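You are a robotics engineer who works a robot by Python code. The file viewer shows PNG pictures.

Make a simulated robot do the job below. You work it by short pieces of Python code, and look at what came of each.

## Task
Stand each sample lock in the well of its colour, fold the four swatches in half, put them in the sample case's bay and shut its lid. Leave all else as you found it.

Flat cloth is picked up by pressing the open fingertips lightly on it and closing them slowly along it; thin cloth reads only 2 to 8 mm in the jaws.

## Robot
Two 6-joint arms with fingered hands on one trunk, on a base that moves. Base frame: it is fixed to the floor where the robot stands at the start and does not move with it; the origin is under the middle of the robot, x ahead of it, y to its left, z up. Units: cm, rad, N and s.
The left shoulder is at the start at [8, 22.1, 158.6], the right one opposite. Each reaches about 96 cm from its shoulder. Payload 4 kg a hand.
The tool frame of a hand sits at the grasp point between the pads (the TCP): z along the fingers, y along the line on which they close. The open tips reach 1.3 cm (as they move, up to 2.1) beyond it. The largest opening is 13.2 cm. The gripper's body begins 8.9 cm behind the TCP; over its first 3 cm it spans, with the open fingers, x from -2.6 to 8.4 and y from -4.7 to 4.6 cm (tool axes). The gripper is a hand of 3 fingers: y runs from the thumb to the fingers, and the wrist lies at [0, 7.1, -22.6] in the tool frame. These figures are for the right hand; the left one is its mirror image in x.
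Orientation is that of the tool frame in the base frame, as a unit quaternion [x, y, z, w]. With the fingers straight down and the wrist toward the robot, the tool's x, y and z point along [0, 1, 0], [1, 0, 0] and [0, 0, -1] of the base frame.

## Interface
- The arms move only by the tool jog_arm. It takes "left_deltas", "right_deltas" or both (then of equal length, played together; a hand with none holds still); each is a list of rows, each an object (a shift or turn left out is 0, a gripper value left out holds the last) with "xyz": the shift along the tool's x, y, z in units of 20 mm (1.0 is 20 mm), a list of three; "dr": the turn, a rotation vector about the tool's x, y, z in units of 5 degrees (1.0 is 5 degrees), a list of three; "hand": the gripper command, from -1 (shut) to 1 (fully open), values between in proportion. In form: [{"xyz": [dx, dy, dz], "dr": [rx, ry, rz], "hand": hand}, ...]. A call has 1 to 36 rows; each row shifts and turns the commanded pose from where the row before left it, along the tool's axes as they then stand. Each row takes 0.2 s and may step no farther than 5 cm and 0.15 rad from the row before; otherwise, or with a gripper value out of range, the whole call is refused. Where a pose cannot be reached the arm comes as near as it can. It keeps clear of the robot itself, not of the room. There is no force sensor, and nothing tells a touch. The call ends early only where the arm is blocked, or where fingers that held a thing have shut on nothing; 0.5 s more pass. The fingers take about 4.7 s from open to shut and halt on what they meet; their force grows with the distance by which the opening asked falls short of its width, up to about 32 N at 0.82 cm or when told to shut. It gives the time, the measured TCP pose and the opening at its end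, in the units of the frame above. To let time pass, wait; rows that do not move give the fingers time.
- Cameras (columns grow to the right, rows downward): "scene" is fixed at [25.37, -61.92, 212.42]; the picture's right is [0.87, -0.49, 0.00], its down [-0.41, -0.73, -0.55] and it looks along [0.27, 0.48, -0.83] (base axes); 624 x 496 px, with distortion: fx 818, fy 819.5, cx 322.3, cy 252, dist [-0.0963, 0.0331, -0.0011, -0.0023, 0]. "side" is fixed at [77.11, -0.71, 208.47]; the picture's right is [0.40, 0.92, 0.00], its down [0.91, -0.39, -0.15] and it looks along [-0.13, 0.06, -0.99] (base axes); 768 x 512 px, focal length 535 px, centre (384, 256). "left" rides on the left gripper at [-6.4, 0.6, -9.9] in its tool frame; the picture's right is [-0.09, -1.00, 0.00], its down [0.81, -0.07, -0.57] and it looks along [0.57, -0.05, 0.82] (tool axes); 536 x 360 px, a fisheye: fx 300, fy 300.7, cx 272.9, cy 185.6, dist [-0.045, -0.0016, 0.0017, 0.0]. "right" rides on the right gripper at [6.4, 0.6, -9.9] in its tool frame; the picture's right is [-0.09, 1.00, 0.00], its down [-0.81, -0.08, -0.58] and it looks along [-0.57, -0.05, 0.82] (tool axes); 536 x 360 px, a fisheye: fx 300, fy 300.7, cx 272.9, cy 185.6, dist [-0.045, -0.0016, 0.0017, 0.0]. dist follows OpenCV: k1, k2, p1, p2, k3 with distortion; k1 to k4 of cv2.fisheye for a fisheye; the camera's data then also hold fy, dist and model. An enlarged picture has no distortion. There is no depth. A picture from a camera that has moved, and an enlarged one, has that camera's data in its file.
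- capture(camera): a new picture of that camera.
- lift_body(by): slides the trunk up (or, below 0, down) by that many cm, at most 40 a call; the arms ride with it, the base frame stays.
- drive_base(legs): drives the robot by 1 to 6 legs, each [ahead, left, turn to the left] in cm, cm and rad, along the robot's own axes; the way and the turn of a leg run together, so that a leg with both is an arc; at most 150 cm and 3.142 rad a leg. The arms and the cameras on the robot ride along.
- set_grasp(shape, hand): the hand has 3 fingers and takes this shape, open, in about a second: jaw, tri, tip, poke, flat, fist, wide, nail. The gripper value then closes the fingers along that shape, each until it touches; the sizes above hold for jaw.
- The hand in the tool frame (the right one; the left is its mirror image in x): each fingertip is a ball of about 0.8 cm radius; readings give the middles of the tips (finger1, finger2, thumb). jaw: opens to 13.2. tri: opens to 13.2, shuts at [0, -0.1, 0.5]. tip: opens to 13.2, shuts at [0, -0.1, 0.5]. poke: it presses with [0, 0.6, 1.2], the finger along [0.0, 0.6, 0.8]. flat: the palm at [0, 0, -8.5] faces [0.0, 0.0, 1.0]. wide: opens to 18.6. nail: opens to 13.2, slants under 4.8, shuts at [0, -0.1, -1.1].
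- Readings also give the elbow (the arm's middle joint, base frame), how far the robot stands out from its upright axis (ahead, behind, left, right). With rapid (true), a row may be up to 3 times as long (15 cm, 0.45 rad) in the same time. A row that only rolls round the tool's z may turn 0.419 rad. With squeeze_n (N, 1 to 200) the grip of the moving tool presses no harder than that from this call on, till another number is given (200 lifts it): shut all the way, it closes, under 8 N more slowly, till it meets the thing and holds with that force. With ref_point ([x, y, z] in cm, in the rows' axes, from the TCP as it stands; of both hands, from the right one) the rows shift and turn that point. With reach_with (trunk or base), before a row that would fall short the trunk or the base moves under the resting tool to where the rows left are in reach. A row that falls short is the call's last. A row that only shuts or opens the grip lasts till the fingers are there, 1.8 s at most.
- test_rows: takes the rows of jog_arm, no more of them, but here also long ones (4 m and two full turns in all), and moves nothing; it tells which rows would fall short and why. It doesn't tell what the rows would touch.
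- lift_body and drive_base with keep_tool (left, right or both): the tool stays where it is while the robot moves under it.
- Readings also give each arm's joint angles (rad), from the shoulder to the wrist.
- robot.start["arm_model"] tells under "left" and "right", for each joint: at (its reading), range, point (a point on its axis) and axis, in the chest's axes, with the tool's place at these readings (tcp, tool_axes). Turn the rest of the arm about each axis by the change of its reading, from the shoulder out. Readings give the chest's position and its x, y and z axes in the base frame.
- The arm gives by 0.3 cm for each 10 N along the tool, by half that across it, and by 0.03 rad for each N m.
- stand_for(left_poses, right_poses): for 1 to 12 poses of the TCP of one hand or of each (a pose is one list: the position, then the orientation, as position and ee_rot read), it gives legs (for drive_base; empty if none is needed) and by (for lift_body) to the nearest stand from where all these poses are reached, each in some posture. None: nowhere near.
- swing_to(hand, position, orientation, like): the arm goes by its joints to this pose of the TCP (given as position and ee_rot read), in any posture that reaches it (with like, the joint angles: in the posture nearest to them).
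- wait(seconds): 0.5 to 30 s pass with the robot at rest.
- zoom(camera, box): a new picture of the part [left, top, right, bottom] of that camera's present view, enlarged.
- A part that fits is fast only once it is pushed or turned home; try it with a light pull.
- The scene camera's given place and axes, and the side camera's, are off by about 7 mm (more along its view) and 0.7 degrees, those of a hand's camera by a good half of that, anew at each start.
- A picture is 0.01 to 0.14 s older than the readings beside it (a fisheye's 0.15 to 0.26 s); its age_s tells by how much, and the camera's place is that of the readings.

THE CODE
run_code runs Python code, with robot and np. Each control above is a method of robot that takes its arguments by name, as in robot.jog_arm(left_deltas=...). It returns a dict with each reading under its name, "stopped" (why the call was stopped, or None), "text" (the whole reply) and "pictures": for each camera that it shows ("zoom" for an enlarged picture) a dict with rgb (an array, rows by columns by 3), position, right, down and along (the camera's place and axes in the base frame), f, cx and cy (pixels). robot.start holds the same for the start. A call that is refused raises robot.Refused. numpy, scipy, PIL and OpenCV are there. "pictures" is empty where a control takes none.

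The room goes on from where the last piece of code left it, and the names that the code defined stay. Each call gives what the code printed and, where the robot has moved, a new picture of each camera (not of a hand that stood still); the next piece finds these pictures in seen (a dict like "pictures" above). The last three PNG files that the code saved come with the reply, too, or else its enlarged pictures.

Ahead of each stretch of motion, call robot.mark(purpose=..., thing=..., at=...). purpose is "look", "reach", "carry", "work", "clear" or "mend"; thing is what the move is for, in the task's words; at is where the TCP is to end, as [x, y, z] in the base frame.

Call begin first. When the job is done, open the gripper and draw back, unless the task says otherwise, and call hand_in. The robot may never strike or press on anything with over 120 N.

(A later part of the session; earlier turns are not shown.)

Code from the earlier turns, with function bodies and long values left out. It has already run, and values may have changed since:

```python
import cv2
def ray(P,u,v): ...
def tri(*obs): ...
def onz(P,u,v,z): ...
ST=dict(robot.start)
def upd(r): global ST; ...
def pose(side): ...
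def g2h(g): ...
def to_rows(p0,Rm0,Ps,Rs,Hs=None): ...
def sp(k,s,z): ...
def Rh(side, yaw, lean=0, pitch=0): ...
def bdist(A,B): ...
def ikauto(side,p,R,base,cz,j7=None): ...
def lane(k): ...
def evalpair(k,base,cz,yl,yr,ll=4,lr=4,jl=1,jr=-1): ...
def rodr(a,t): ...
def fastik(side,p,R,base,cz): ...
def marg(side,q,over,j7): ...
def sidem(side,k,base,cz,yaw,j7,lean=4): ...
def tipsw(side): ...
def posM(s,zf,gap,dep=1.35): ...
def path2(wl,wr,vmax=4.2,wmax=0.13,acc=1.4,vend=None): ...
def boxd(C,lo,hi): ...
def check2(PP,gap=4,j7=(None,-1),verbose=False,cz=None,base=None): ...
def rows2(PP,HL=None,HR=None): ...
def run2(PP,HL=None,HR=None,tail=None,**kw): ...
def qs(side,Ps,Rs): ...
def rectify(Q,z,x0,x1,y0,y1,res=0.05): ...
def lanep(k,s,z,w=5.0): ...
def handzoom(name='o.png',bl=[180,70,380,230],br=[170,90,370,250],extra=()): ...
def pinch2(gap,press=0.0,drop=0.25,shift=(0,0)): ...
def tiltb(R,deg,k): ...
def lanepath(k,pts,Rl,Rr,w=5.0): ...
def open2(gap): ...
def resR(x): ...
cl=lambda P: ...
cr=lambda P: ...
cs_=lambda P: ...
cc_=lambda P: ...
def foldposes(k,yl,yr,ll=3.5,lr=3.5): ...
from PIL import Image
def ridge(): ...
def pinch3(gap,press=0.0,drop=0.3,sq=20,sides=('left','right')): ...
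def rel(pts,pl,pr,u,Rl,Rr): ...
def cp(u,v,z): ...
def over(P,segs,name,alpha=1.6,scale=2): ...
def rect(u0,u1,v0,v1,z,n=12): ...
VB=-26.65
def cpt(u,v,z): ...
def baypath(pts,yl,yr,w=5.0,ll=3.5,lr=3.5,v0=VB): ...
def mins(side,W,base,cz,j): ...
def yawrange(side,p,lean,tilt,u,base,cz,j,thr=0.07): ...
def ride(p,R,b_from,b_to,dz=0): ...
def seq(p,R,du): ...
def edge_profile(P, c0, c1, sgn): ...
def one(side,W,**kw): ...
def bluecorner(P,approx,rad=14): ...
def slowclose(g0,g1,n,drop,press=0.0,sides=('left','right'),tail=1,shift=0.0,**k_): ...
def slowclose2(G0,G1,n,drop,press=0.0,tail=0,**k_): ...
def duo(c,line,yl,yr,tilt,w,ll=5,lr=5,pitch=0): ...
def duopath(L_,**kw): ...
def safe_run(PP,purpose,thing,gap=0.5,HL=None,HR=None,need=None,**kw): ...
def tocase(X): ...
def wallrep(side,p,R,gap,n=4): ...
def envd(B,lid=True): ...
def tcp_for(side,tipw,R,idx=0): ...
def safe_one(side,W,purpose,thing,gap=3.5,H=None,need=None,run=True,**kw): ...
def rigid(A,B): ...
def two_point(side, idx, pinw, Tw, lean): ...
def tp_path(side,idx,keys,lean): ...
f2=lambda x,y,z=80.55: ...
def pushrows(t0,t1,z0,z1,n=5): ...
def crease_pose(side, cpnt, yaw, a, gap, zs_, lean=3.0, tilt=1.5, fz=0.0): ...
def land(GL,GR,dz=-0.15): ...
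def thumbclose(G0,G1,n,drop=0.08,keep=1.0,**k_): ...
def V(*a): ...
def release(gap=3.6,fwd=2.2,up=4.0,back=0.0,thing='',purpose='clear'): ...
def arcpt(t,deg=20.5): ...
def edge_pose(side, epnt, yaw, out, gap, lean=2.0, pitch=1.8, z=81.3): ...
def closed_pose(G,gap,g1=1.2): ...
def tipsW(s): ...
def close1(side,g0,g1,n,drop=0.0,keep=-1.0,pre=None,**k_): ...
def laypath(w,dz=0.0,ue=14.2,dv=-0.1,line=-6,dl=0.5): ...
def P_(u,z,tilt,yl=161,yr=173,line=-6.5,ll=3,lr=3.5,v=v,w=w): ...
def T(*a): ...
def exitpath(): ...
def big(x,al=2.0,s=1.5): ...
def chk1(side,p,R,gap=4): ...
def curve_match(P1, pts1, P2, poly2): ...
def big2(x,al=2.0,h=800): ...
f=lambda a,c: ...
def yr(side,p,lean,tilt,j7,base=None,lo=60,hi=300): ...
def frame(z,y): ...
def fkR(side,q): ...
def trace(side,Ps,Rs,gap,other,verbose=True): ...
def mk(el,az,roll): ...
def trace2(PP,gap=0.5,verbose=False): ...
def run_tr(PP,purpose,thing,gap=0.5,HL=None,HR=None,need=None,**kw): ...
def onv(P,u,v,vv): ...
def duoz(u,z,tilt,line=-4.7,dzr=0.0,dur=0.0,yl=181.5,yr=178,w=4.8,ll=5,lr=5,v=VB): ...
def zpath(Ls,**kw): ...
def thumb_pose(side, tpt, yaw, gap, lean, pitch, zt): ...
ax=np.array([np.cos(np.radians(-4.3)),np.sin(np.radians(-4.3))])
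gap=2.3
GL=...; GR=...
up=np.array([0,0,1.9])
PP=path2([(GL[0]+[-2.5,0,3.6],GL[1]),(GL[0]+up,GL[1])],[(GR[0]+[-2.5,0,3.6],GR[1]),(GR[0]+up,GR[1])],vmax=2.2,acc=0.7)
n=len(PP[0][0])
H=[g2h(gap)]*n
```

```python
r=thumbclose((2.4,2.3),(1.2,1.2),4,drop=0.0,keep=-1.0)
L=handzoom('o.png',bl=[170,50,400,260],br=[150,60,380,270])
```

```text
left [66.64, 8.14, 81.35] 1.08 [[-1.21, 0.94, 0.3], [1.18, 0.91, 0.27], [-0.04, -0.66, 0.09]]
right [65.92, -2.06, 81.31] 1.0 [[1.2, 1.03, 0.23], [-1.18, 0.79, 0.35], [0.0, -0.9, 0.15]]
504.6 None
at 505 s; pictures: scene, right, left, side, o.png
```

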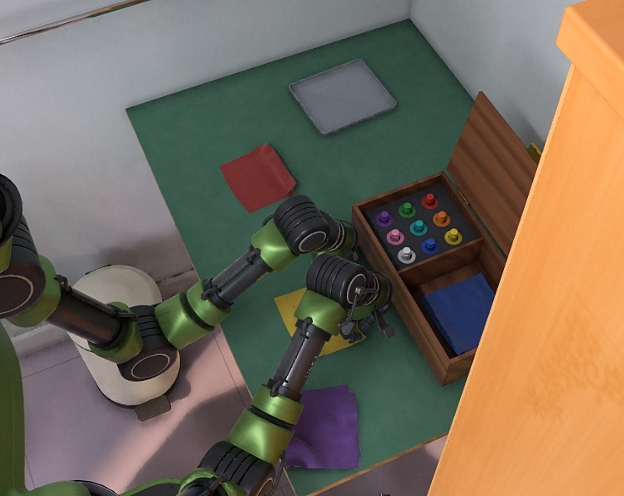

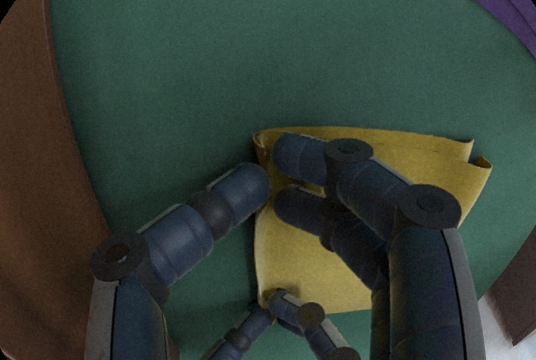

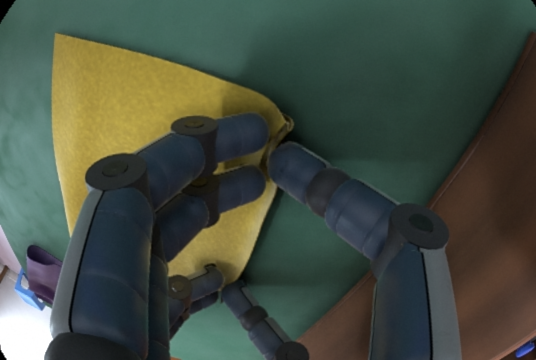

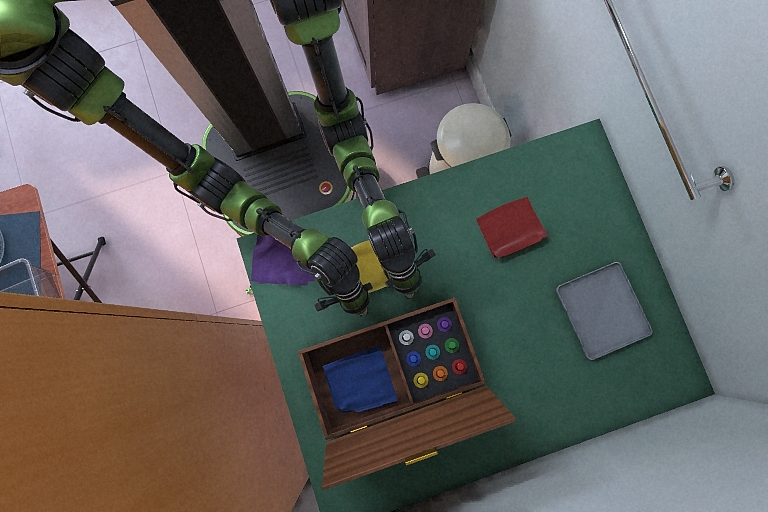

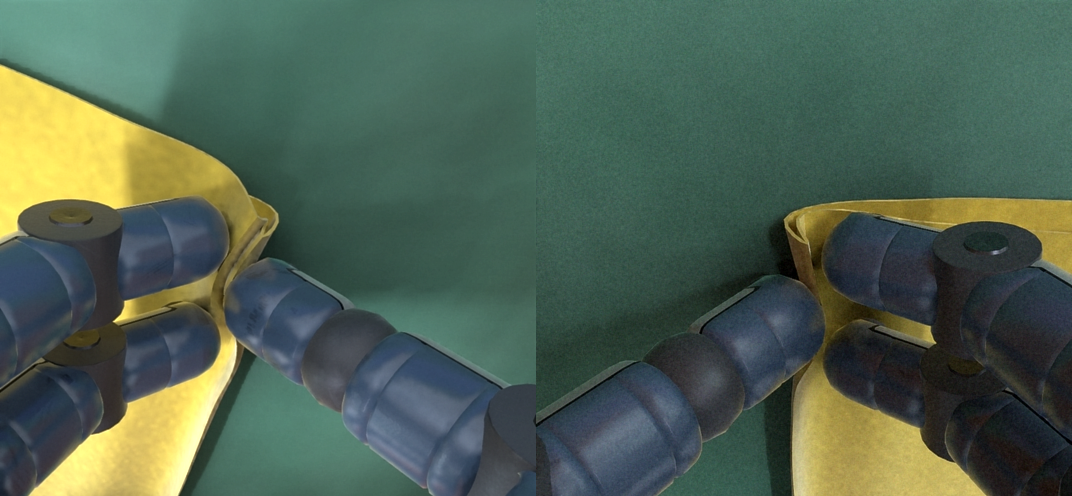

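```python
r=upd(robot.jog_arm(left_deltas=[{'hand':-1}],right_deltas=[{'hand':-1}],squeeze_n=10))
for s in ('left','right'): print(s,ST[s+'_position'],ST[s+'_finger_gap'],ST[s+'_fingertips'])
pL,RL=pose('left');pR,RR=pose('right');d=np.array([-0.9,0.07,3.2])
PP=path2([(pL+d+[0,-0.15,0],RL)],[(pR+d+[0,0.15,0],RR)],vmax=0.9,acc=0.4)
r=run_tr(PP,'carry','yellow swatch')
L=handzoom('o.png',bl=[60,20,340,280],br=[230,80,510,340])
```

```text
left [66.67, 8.14, 81.39] 0.65 [[-1.23, 0.75, 0.39], [1.2, 0.72, 0.39], [-0.04, -0.66, 0.09]]
right [65.93, -2.04, 81.31] 0.74 [[1.19, 0.78, 0.3], [-1.24, 0.58, 0.26], [0.04, -0.63, 0.15]]
{'mL': 0.05, 'mR': 0.37, 'arms': 1.06, 'env': 2.25, 'dmax': 10.19, 'n': 6.0}
left [65.77  8.15 84.43] err [ 0.    0.09 -0.16] ang 0.002 gap 0.51 [[-1.24, 0.63, 0.26], [1.13, 0.54, 0.32], [0.03, -0.61, 0.12]]
right [65.   -1.82 84.43] err [-0.03  0.   -0.08] ang 0.000 gap 0.34 [[1.22, 0.71, 0.4], [-1.21, 0.64, 0.39], [0.02, -0.59, 0.15]]
rows 6 t 507.1 stopped None
at 507 s; pictures: scene, right, left, side, o.png
```

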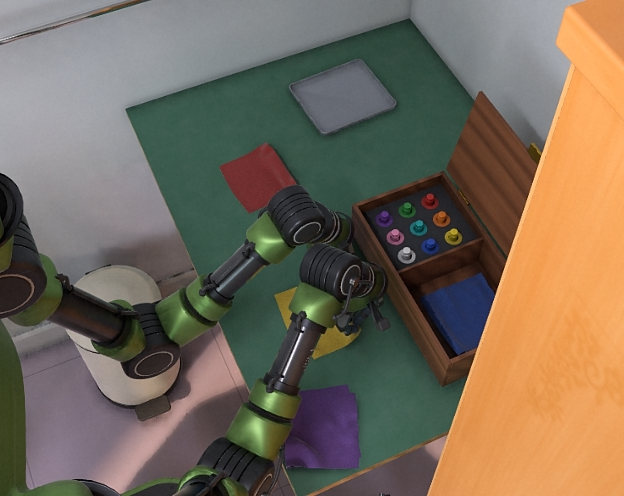

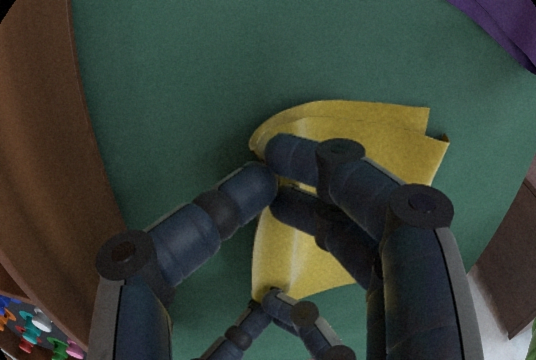

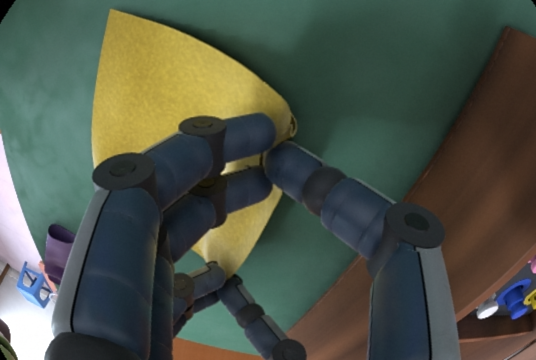

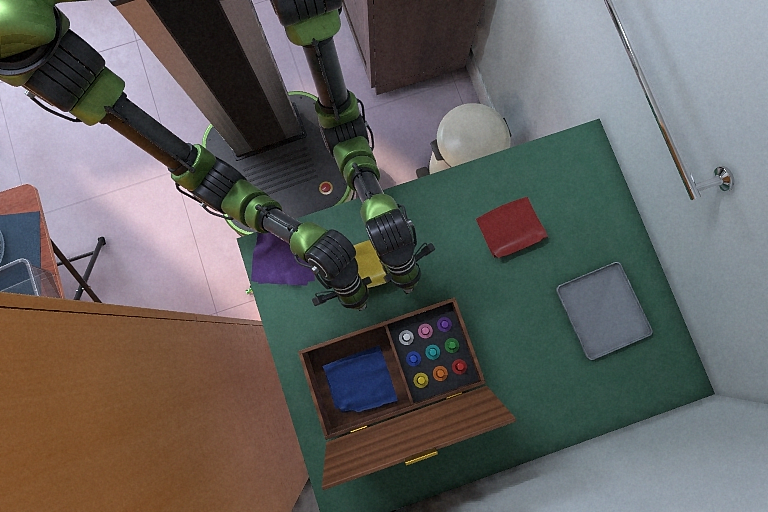

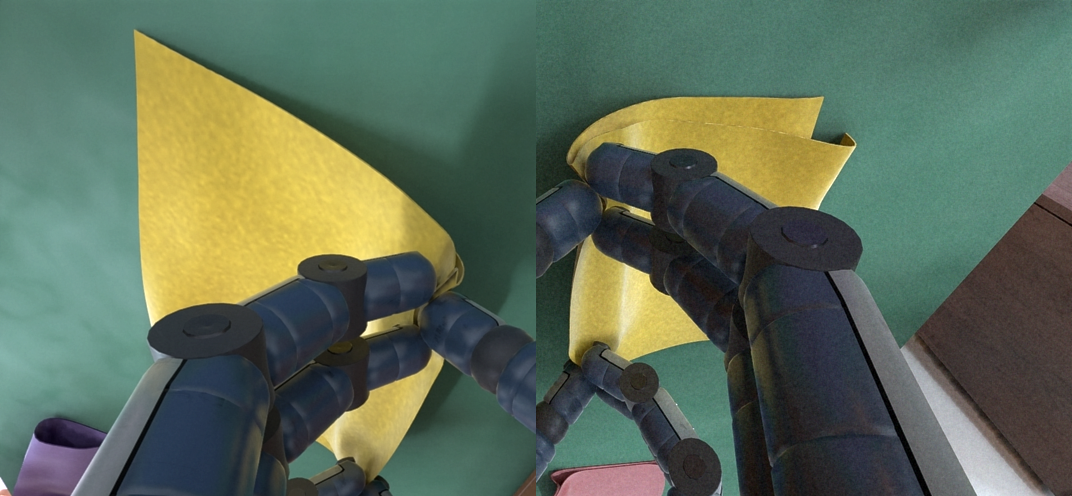

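```python
A,B=cl(L[0]),cr(L[1])
print('botR',onz(B,287,97,80.05).round(1),'bot edge',onz(B,276,137,80.05).round(1),'topR fold',onz(B,320,145,80.7).round(1),'topR tip',onz(B,309,133,80.05).round(1),'topL',onz(A,134,29,80.2).round(1),'top edge',onz(A,140,280,80.2).round(1))
print('bot side',onz(B,200,98,80.05).round(1),'top side',onz(B,200,127,80.25).round(1))
Zc=robot.zoom(camera='scene',box=[265,280,375,370])['pictures']['zoom'];Zb=robot.zoom(camera='right',box=[380,85,470,175])['pictures']['zoom']
Image.fromarray(np.hstack([big(x,1.5,1.15) for x in (Zb,Zc)])).save('o.png')
```

```text
botR [56.  -2.9 80. ] bot edge [55.9 -1.3 80. ] topR fold [54.4 -1.1 80.7] topR tip [54.6 -1.3 80. ] topL [56.  12.6 80.2] top edge [54.6  4.1 80.2]
bot side [59.4 -3.2 80. ] top side [59.2 -2.1 80.2]
at 511 s; pictures: o.png
```

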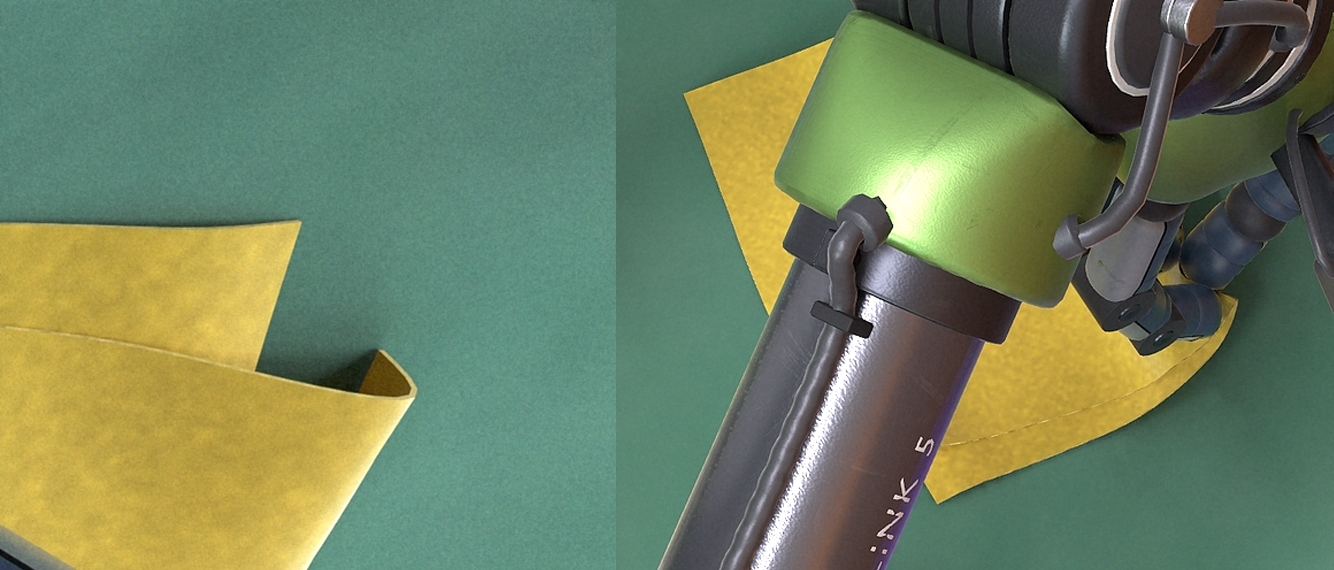

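```python
Zb=robot.zoom(camera='right',box=[235,85,465,200])['pictures']['zoom'];Za=robot.zoom(camera='left',box=[95,0,315,165])['pictures']['zoom'];Zs=robot.zoom(camera='side',box=[335,225,415,305])['pictures']['zoom']
Image.fromarray(np.hstack([big(x,1.5,1.0) for x in (Za,Zb,Zs)])).save('o.png')
Image.fromarray(cv2.resize(cv2.convertScaleAbs(Zb['rgb'],alpha=1.6),None,fx=2,fy=2,interpolation=cv2.INTER_CUBIC)).save('p.png')
```

```text
at 514 s; pictures: o.png, p.png
```

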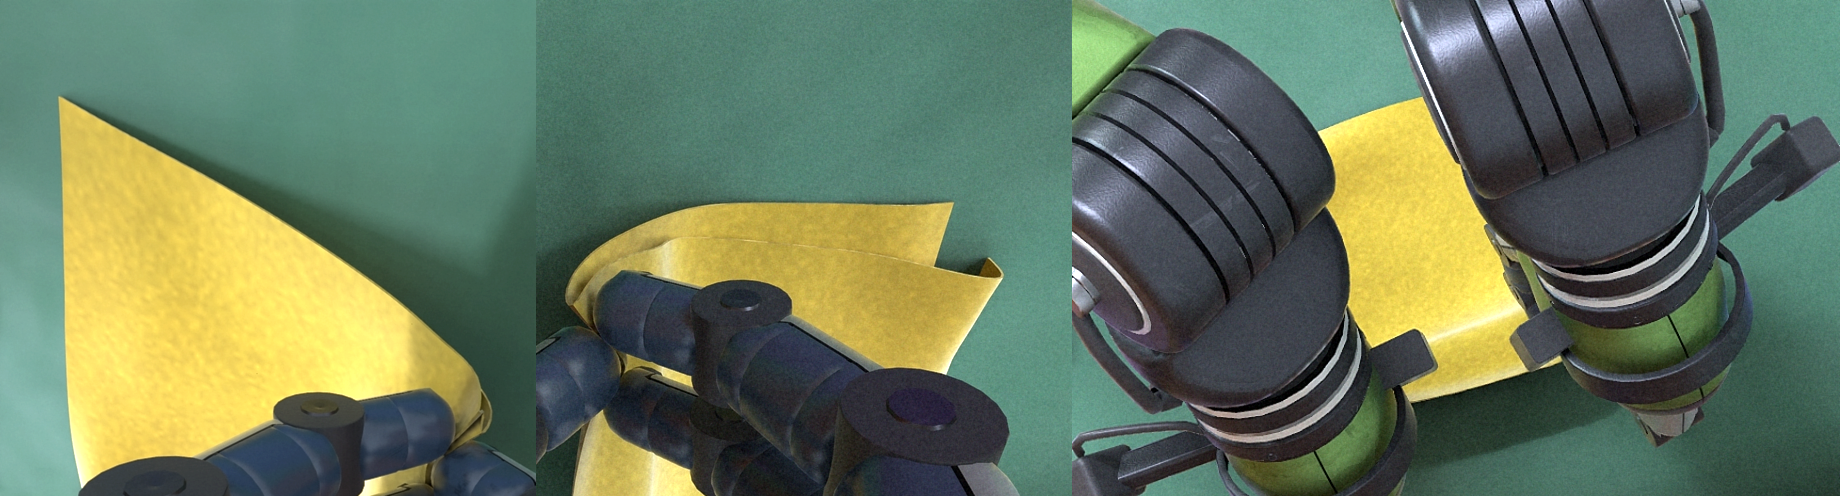

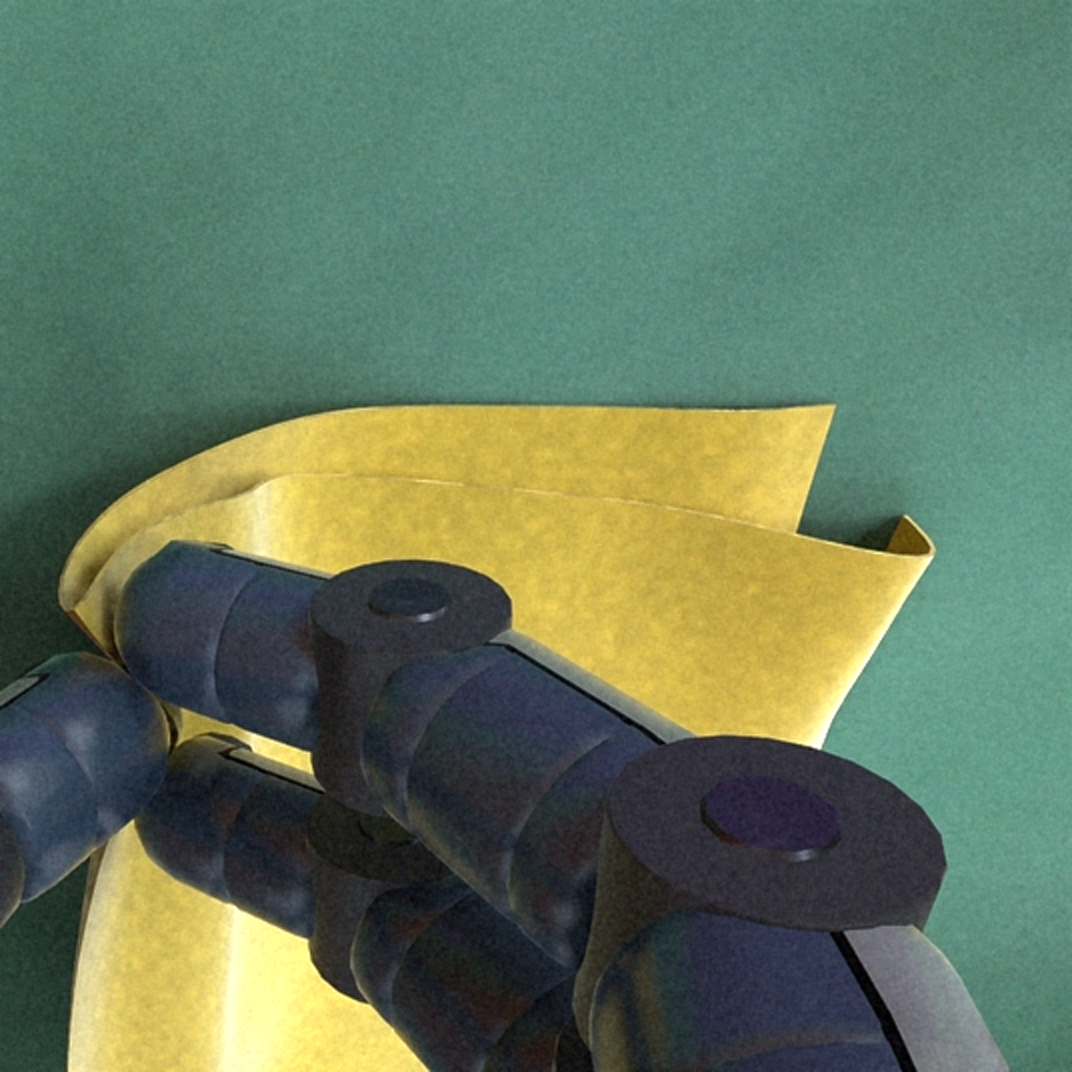

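```python
def onplane(P,u,v,p0,n):
    o,d=ray(P,u,v);n=np.array(n,float);return o+d*((np.array(p0)-o)@n)/(d@n)
B=cr(Zb);A=cl(Za);C=cc_(Zc)
apexR=tri((B,66/2,608/2),(C,(1236-616)/1.15,300/1.15));print('apexR',apexR)
sc=[((x-616)/1.15,y/1.15) for x,y in [(940,503),(1040,463),(1130,422),(1185,385),(1220,345),(1236,300)]]
pts=[onz(B,835/2,404/2,80.05)]
def cm(P1,uv,P2,poly):
    poly=np.array(poly,float);dense=np.vstack([poly[i]+(poly[i+1]-poly[i])*t for i in range(len(poly)-1) for t in np.linspace(0,1,40)])
    return min((tri((P1,*uv),(P2,*q)) for q in dense),key=lambda x:x[1][0])[0]
for x,y in [(600,406),(400,405),(300,418),(200,453),(110,505)]: pts.append(cm(B,(x/2,y/2),C,sc))
pts.append(apexR[0]);pts=np.array(pts);print(pts.round(1),np.linalg.norm(np.diff(pts,axis=0),axis=1).sum())
sct=[((x-616)/1.15,y/1.15) for x,y in [(945,447),(1040,420),(1120,395),(1170,372),(1210,340)]]
pt=[onz(B,905/2,517/2,80.05)]
for x,y in [(600,497),(400,479),(270,478),(160,525)]: pt.append(cm(B,(x/2,y/2),C,sct))
print(np.array(pt).round(1))
```

```text
apexR (array([65.68, -3.14, 83.74]), [0.01, 0.01])
[[56.  -3.  80. ]
 [58.7 -2.9 79.2]
 [61.7 -3.6 80.6]
 [62.5 -2.7 78.3]
 [62.4  5.8 59.9]
 [65.2 -3.3 81.8]
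 [65.7 -3.1 83.7]] 54.9888984640473
[[54.5 -1.3 80. ]
 [59.3 -2.5 81.1]
 [61.7 -2.9 81.1]
 [62.8 -1.6 78. ]
 [64.7 -3.4 82.7]]
at 514 s; pictures: none, as the robot has not moved
```

```python
pL,RL=pose('left');pR,RR=pose('right')
PP=path2([(pL+[0.45,0,-1.7],RL)],[(np.array([65.85,-1.9,81.95]),RR)],vmax=0.9,acc=0.45)
r=run_tr(PP,'mend','yellow swatch')
g=2.7;tp=thumb_pose('right',np.array([67.25,-1.9]),182,g,3,-3.5,81.45)
PP=one('right',[tp],vmax=0.3,acc=0.3);n=len(PP[1][0])
rows=to_rows(*pose('right'),*PP[1],[g2h(g)]*n)+[{'hand':g2h(g)}]
r=upd(robot.jog_arm(right_deltas=rows));print(ST['right_finger_gap'],tipsW('right').tolist(),r['stopped'])
L=handzoom('o.png',bl=[30,20,340,280],br=[210,80,520,340])
```

```text
{'mL': 0.05, 'mR': 0.37, 'arms': 1.18, 'env': 2.29, 'dmax': 10.09, 'n': 5.0}
left [66.27  8.1  82.69] err [ 0.05 -0.05 -0.04] ang 0.000 gap 0.51 [[-1.24, 0.63, 0.26], [1.13, 0.54, 0.32], [0.03, -0.61, 0.12]]
right [65.9  -1.91 81.94] err [ 0.05 -0.01 -0.01] ang 0.004 gap 0.19 [[1.22, 0.71, 0.4], [-1.21, 0.64, 0.39], [0.02, -0.59, 0.15]]
rows 5 t 517.7 stopped None
2.68 [[62.86, -3.3, 81.49], [62.92, -0.84, 81.62], [67.27, -1.87, 81.49]] None
at 519 s; pictures: scene, right, left, side, o.png
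```

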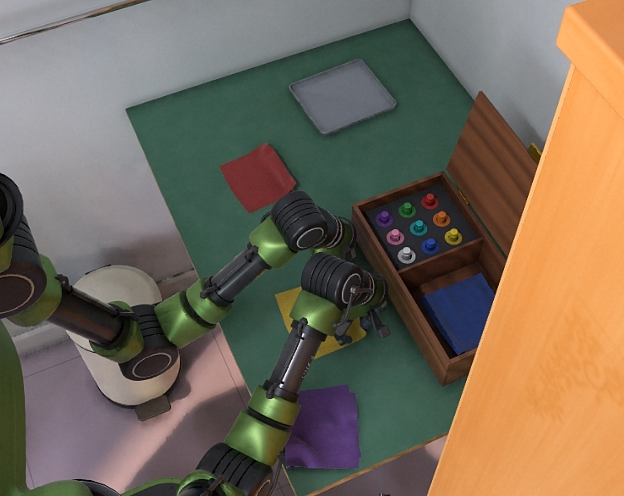

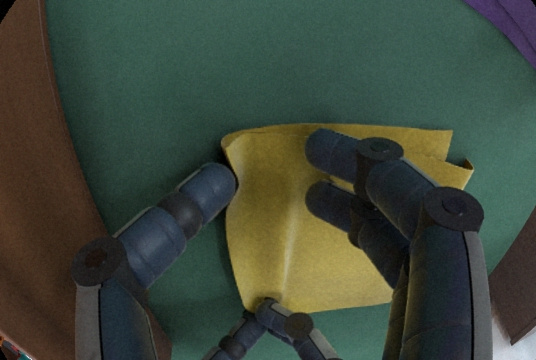

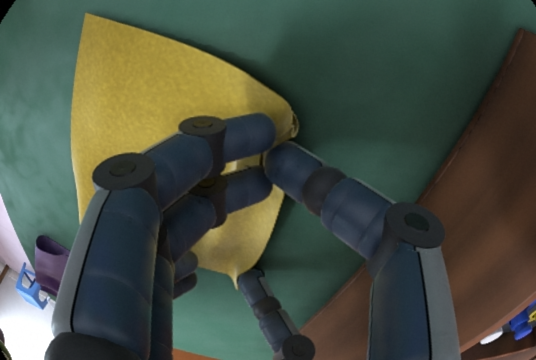

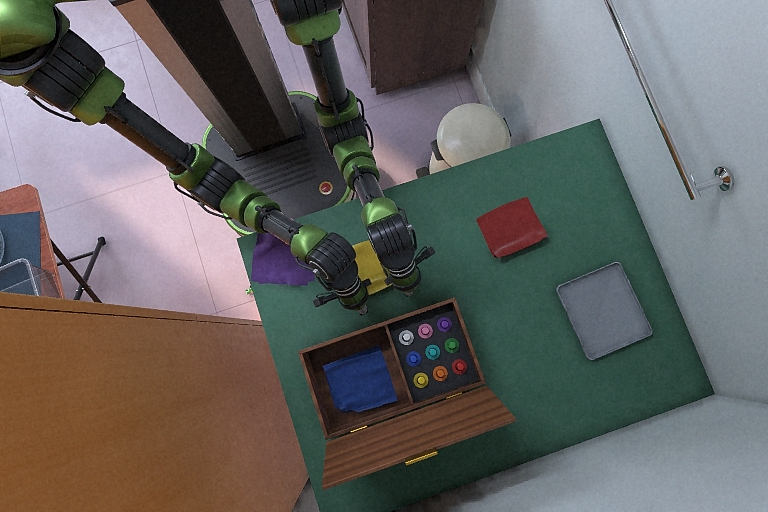

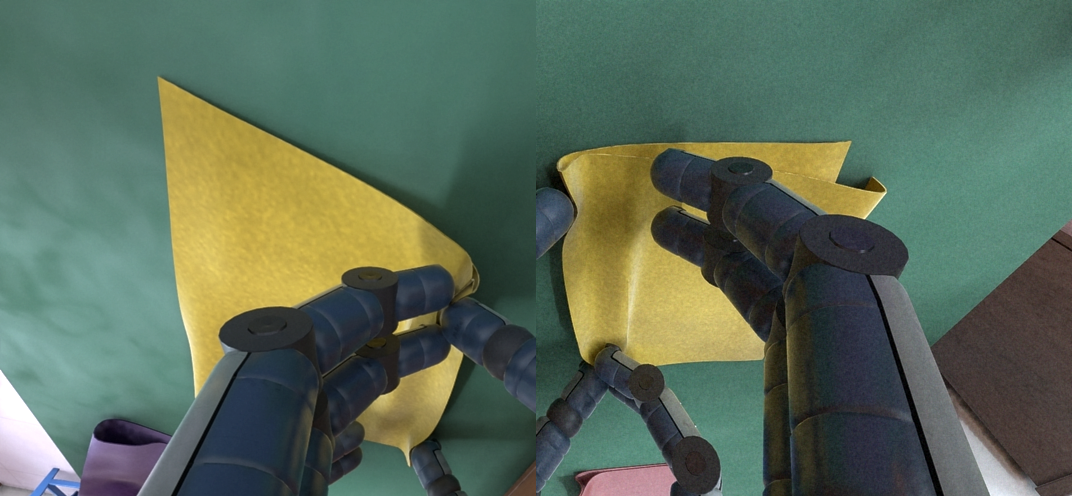

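```python
pL,RL=pose('left');RL2=Rh('left',188.5,9.5,-3)
GR=thumb_pose('right',np.array([67.3,-1.0]),181,g,1.0,-3.5,80.92)
PP=path2([(pL,RL2),(pL,RL2)],[(GR[0]+[0,0,0.5],GR[1]),(GR[0]+[0,0,-0.12],GR[1])],vmax=0.6,acc=0.4,vend=0.2)
r=run_tr(PP,'mend','yellow swatch',gap=2.7)
print(tipsW('right').tolist())
if r is not None:
    r=close1('right',2.7,1.3,5)
L=handzoom('o.png',bl=[30,20,340,280],br=[210,80,520,340])
B=cr(L[1])
```

```text
{'mL': 0.06, 'mR': 0.38, 'arms': 1.3, 'env': 2.49, 'dmax': 9.96, 'n': 5.0}
left [66.26  8.08 82.74] err [-0.01 -0.02  0.05] ang 0.005 gap 0.51 [[-1.24, 0.63, 0.26], [1.13, 0.54, 0.32], [0.03, -0.61, 0.12]]
right [65.16 -1.05 81.58] err [ 0.03 -0.    0.23] ang 0.008 gap 2.69 [[1.29, 2.21, 0.61], [-1.17, 2.07, 0.61], [0.01, -2.2, 0.44]]
rows 5 t 520.1 stopped None
[[62.95, -2.38, 81.07], [63.03, 0.08, 81.12], [67.33, -1.0, 81.01]]
right [65.78, -1.07, 81.4] 0.99 [[1.2, 0.87, 0.34], [-1.15, 0.9, 0.28], [-0.05, -0.74, 0.08]] [[64.92 -2.28 81.09]
 [64.84  0.06 81.2 ]
 [66.51 -1.   81.28]] 521.7 None
at 522 s; pictures: scene, right, left, side, o.png
```

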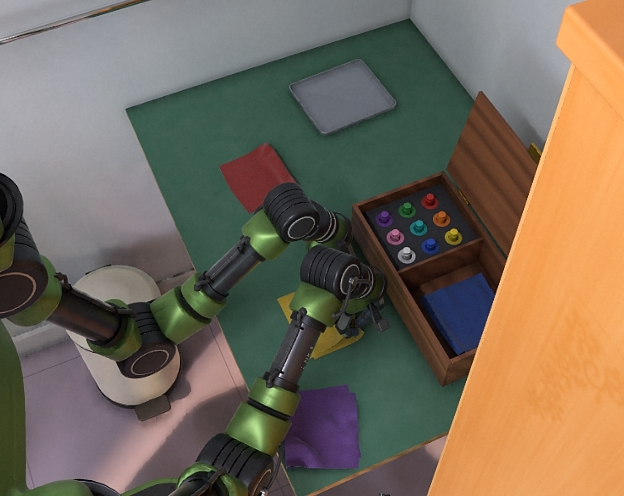

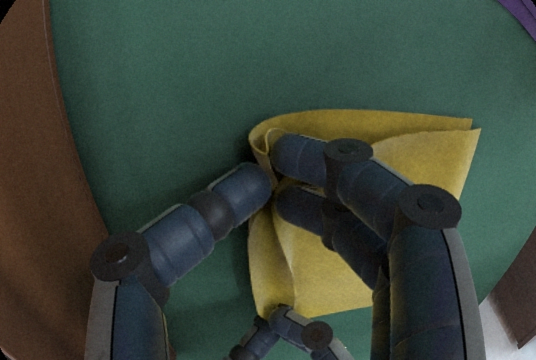

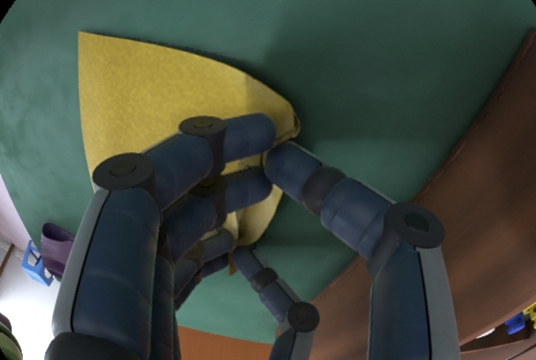

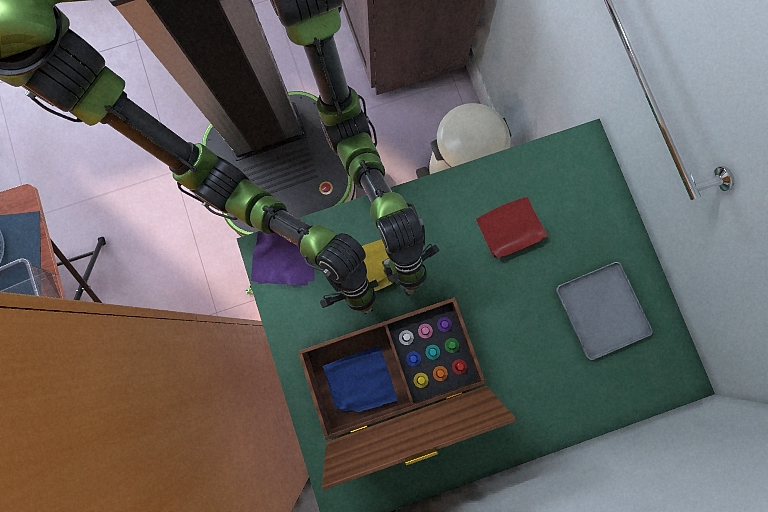

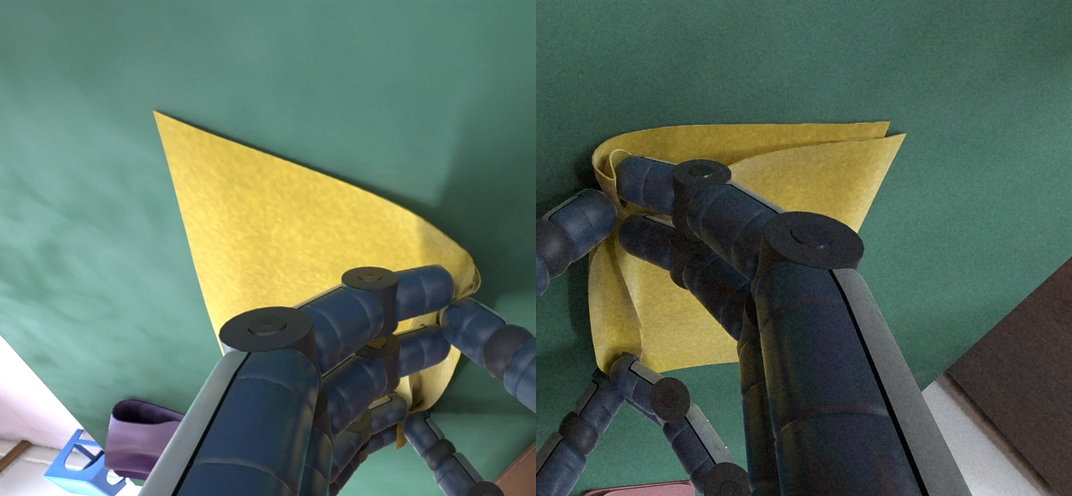

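```python
r=upd(robot.jog_arm(right_deltas=[{'hand':-1}],squeeze_n=10));print(ST['right_finger_gap'],ST['right_fingertips'],r['stopped'])
Ls=[duo(np.array([65.0,3.5,85.5]),-3,188.5,181,-1,4.6,7,3),duo(np.array([63.2,2.8,91.0]),-4,188.5,180,2,4.6,6,5),duo(np.array([63.5,0.5,95.5]),-4.7,187,179,5,4.6,6,5)]
PP=zpath(Ls,vmax=1.8,acc=0.5)
r=run_tr(PP,'carry','yellow swatch')
L=handzoom('o.png',bl=[130,20,410,300],br=[130,20,410,300],extra=[('scene',[290,260,400,360])])
```

```text
0.25 [[1.13, 0.76, 0.33], [-1.23, 0.74, 0.34], [-0.05, -0.58, 0.23]] None
{'mL': 0.07, 'mR': 0.32, 'arms': 1.39, 'env': 2.43, 'dmax': 9.27, 'n': 12.0}
left [63.82  5.06 95.54] err [-0.06 -0.02  0.04] ang 0.005 gap 0.51 [[-1.24, 0.63, 0.26], [1.13, 0.54, 0.32], [0.03, -0.61, 0.12]]
right [63.1  -4.02 95.41] err [-0.02  0.06 -0.09] ang 0.008 gap 0.05 [[1.17, 0.56, 0.37], [-1.22, 0.51, 0.43], [-0.05, -0.58, 0.23]]
rows 12 t 526.0 stopped None
at 526 s; pictures: scene, right, left, side, o.png
```

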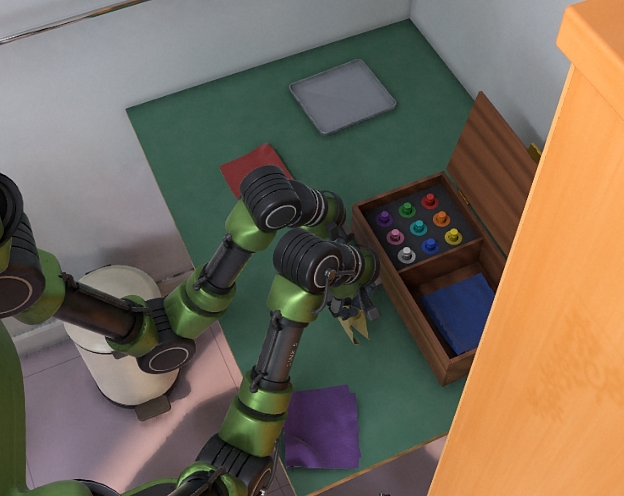

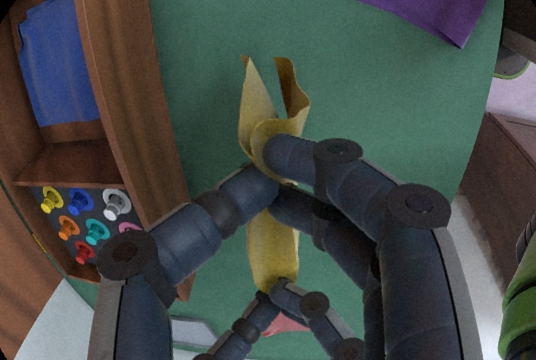

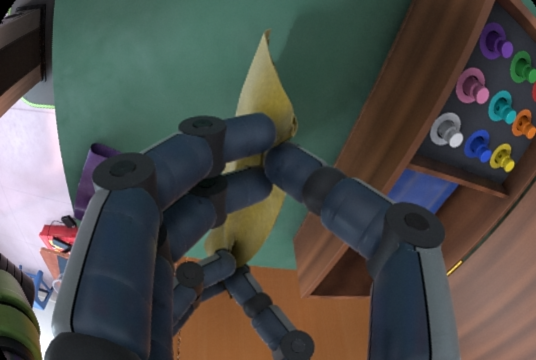

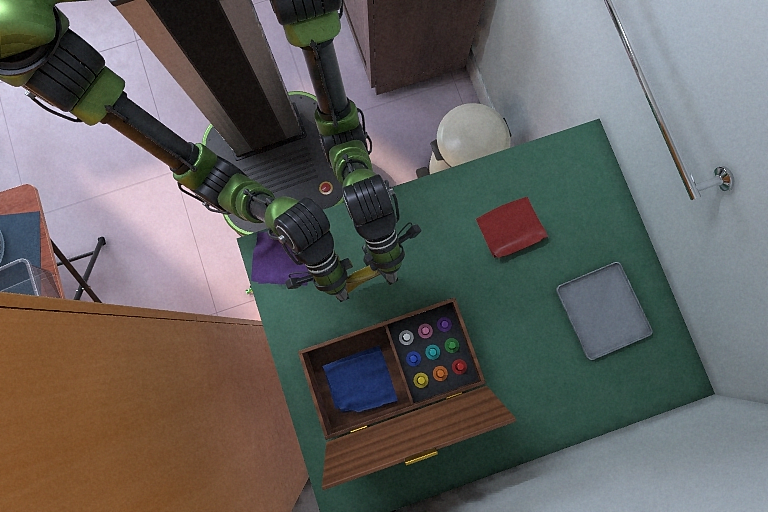

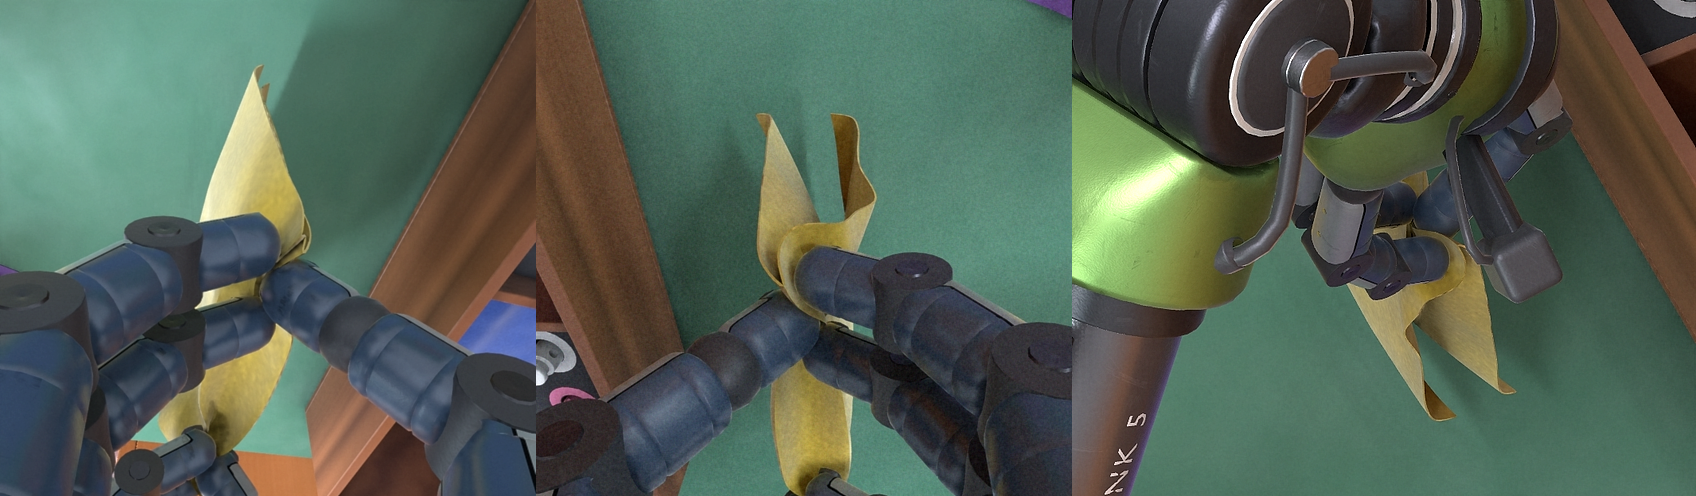

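```python
A,B,C=cl(L[0]),cr(L[1]),cc_(L[2])
print('botR',tri((B,221,115),(C,443,392)),'topR',tri((B,296,115),(C,381,417)))
print('L',[onz(A,263,66,z).round(1) for z in (83,84,85)],[onz(A,269,85,z).round(1) for z in (83,84,85)])
def lay2(w,zs,ue,dv=0.0,line=-4.7,dur=0.0):
    # zs: height of what lies in the bay (top surface)
    v=VB+dv;k=dict(v=v,w=w,line=line,dur=dur)
    return [duoz(5.5,zs+12.3,8,ll=4.5,lr=4.5,**k),duoz(9.0,zs+8.6,10,ll=4,lr=4,**k),duoz(11.8,zs+5.2,14,ll=4,lr=4,**k),duoz(ue,zs+3.0,19,ll=4,lr=4,**k)]
for a,b in lay2(4.62,81.6,13.9): print(tocase(a[0]).round(1),trace2([([a[0]],[a[1]]),([b[0]],[b[1]])]),wallrep('left',*a,2.5,2),wallrep('right',*b,2.5,2))
```

```text
botR (array([65.79, -6.48, 84.67]), [0.02, 0.02]) topR (array([62.79, -6.74, 86.17]), [0.19, 0.19])
L [array([63.8,  7.5, 83. ]), array([63.7,  7.7, 84. ]), array([63.6,  7.9, 85. ])] [array([64.2,  6.8, 83. ]), array([64.1,  7. , 84. ]), array([64. ,  7.3, 85. ])]
[  5.5 -22.   93.9] {'mL': np.float64(0.12), 'mR': np.float64(0.2), 'arms': np.float64(1.53), 'env': np.float64(4.78), 'dmax': np.float64(9.24), 'n': 1} [(4.08, 'near', 'fa_tip'), (4.4, 'near', 'fb_tip')] [(4.2, 'near', 'fb_tip'), (4.27, 'near', 'fa_tip')]
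[  9.  -22.   90.2] {'mL': np.float64(0.14), 'mR': np.float64(0.21), 'arms': np.float64(1.15), 'env': np.float64(2.92), 'dmax': np.float64(9.24), 'n': 1} [(3.16, 'div', 'fa_tip'), (3.31, 'div', 'fa_dist')] [(2.85, 'right', 'fb_dist'), (2.85, 'right', 'fb_tip')]
[ 11.8 -22.   86.8] {'mL': np.float64(0.16), 'mR': np.float64(0.25), 'arms': np.float64(1.15), 'env': np.float64(2.15), 'dmax': np.float64(9.24), 'n': 1} [(2.77, 'div', 'fa_mid'), (2.87, 'div', 'fa_dist')] [(2.1, 'right', 'fb_mid'), (2.33, 'right', 'fb_dist')]
[ 13.9 -22.   84.6] {'mL': np.float64(0.19), 'mR': np.float64(0.31), 'arms': np.float64(1.15), 'env': np.float64(1.52), 'dmax': np.float64(9.24), 'n': 1} [(1.34, 'far', 't_mid'), (1.63, 'far', 't_dist')] [(1.3, 'far', 't_mid'), (1.59, 'far', 't_dist')]
at 526 s; pictures: none, as the robot has not moved
```

```python
w=4.62;k=dict(w=w)
Ls=[duoz(-7.5,96.0,7,v=VB+2.0,yl=183,**k),duoz(-3.0,95.8,8,v=VB+0.1,**k),duoz(1.5,94.8,8,ll=4.5,lr=4.5,**k),duoz(5.5,92.6,8,ll=4.5,lr=4.5,**k),duoz(8.3,89.5,9,ll=4,lr=4,**k),duoz(11.0,86.4,12,ll=4,lr=4,**k),duoz(13.7,84.5,18,ll=4,lr=4,**k)]
PP=zpath(Ls,vmax=1.7,acc=0.5,vend=0.3)
r=run_tr(PP,'carry','yellow swatch')
L=handzoom('o.png',bl=[60,40,400,320],br=[150,90,470,360],extra=[('side',[305,335,415,445])])
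```

```text
{'mL': 0.08, 'mR': 0.2, 'arms': 1.15, 'env': 1.53, 'dmax': 9.24, 'n': 24.0}
left [88.   -5.01 84.58] err [ 0.1  -0.02  0.08] ang 0.006 gap 0.5 [[-1.24, 0.63, 0.26], [1.13, 0.54, 0.32], [0.03, -0.61, 0.12]]
right [ 87.3  -14.15  84.48] err [ 0.16  0.05 -0.02] ang 0.002 gap 0.07 [[1.17, 0.56, 0.37], [-1.22, 0.51, 0.43], [-0.05, -0.58, 0.23]]
rows 24 t 532.7 stopped None
at 533 s; pictures: scene, right, left, side, o.png
```

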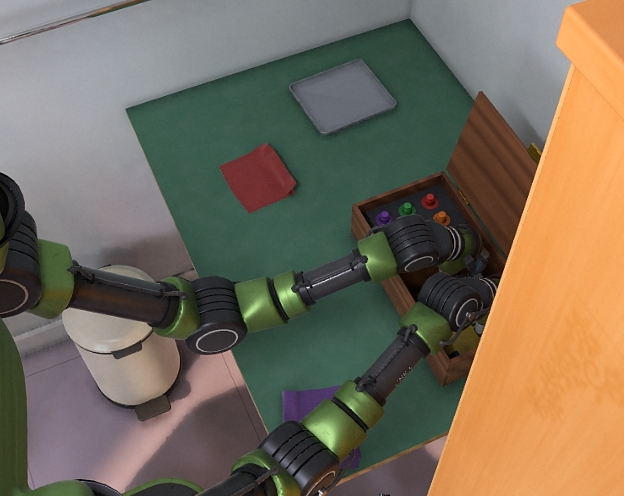

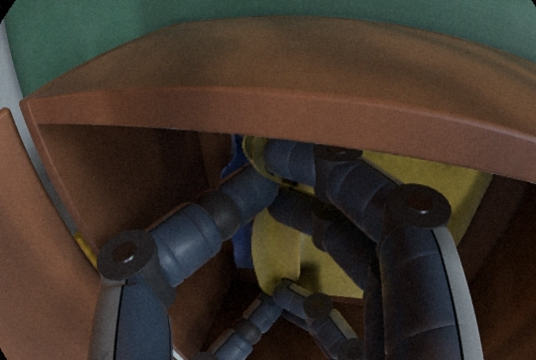

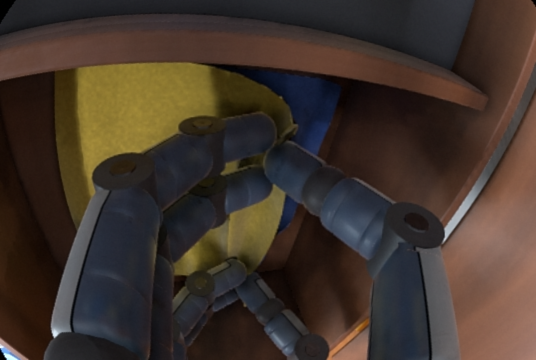

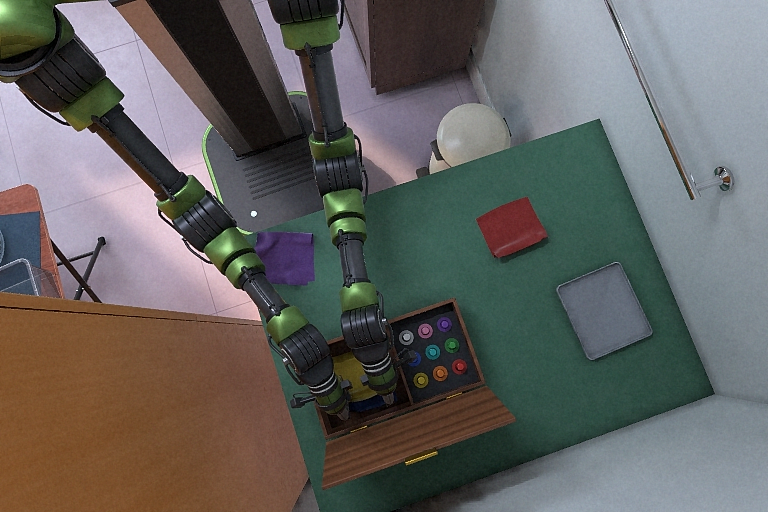

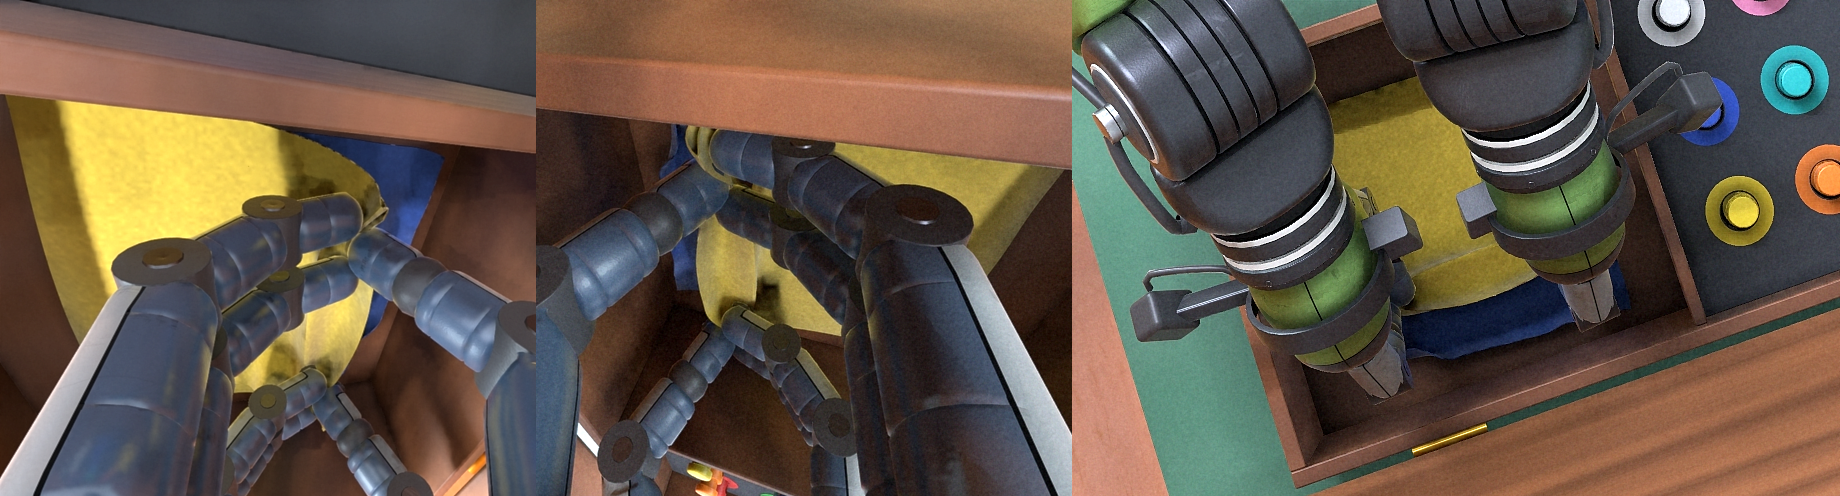

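```python
robot.mark(purpose='clear',thing='yellow swatch',at=[87.6,-9.6,84.5])
open2(2.6)
Ls=[duoz(14.0,87.3,19,w=4.7,ll=4,lr=4),duoz(12.0,91.2,17,w=4.9),duoz(3,93.4,11,-6,v=VB-0.3,w=5,yl=180,yr=175),duoz(-9,92.0,6,-11,v=VB-2.5,w=5,yl=175,yr=169),
    duo(np.array([50.0,-13.8,85.8]),-20,167,161,1,5.0,4,4)]
PP=zpath(Ls,vmax=3.4,acc=0.6)
r=run_tr(PP,'reach','purple swatch',gap=2.6)
L=handzoom('o.png',bl=[110,20,450,300],br=[90,20,430,300],extra=[('side',[305,325,415,435])])
Zs=robot.zoom(camera='side',box=[318,340,408,418])['pictures']['zoom'];Zc=robot.zoom(camera='scene',box=[410,255,510,355])['pictures']['zoom']
Image.fromarray(np.hstack([big(x,1.7,1.35) for x in (Zs,Zc)])).save('p.png')
```

```text
2.6 2.69 None
{'mL': 0.07, 'mR': 0.22, 'arms': 1.23, 'env': 1.36, 'dmax': 10.01, 'n': 20.0}
left [51.69 -9.17 85.77] err [-0.02 -0.07 -0.03] ang 0.006 gap 2.64 [[-1.24, 2.12, 0.57], [1.18, 2.09, 0.54], [-0.01, -2.21, 0.36]]
right [ 48.29 -18.48  85.72] err [ 0.    0.02 -0.08] ang 0.007 gap 2.7 [[1.23, 2.12, 0.48], [-1.19, 2.08, 0.46], [0.0, -2.21, 0.44]]
rows 20 t 538.9 stopped None
at 539 s; pictures: scene, right, left, side, o.png, p.png
```

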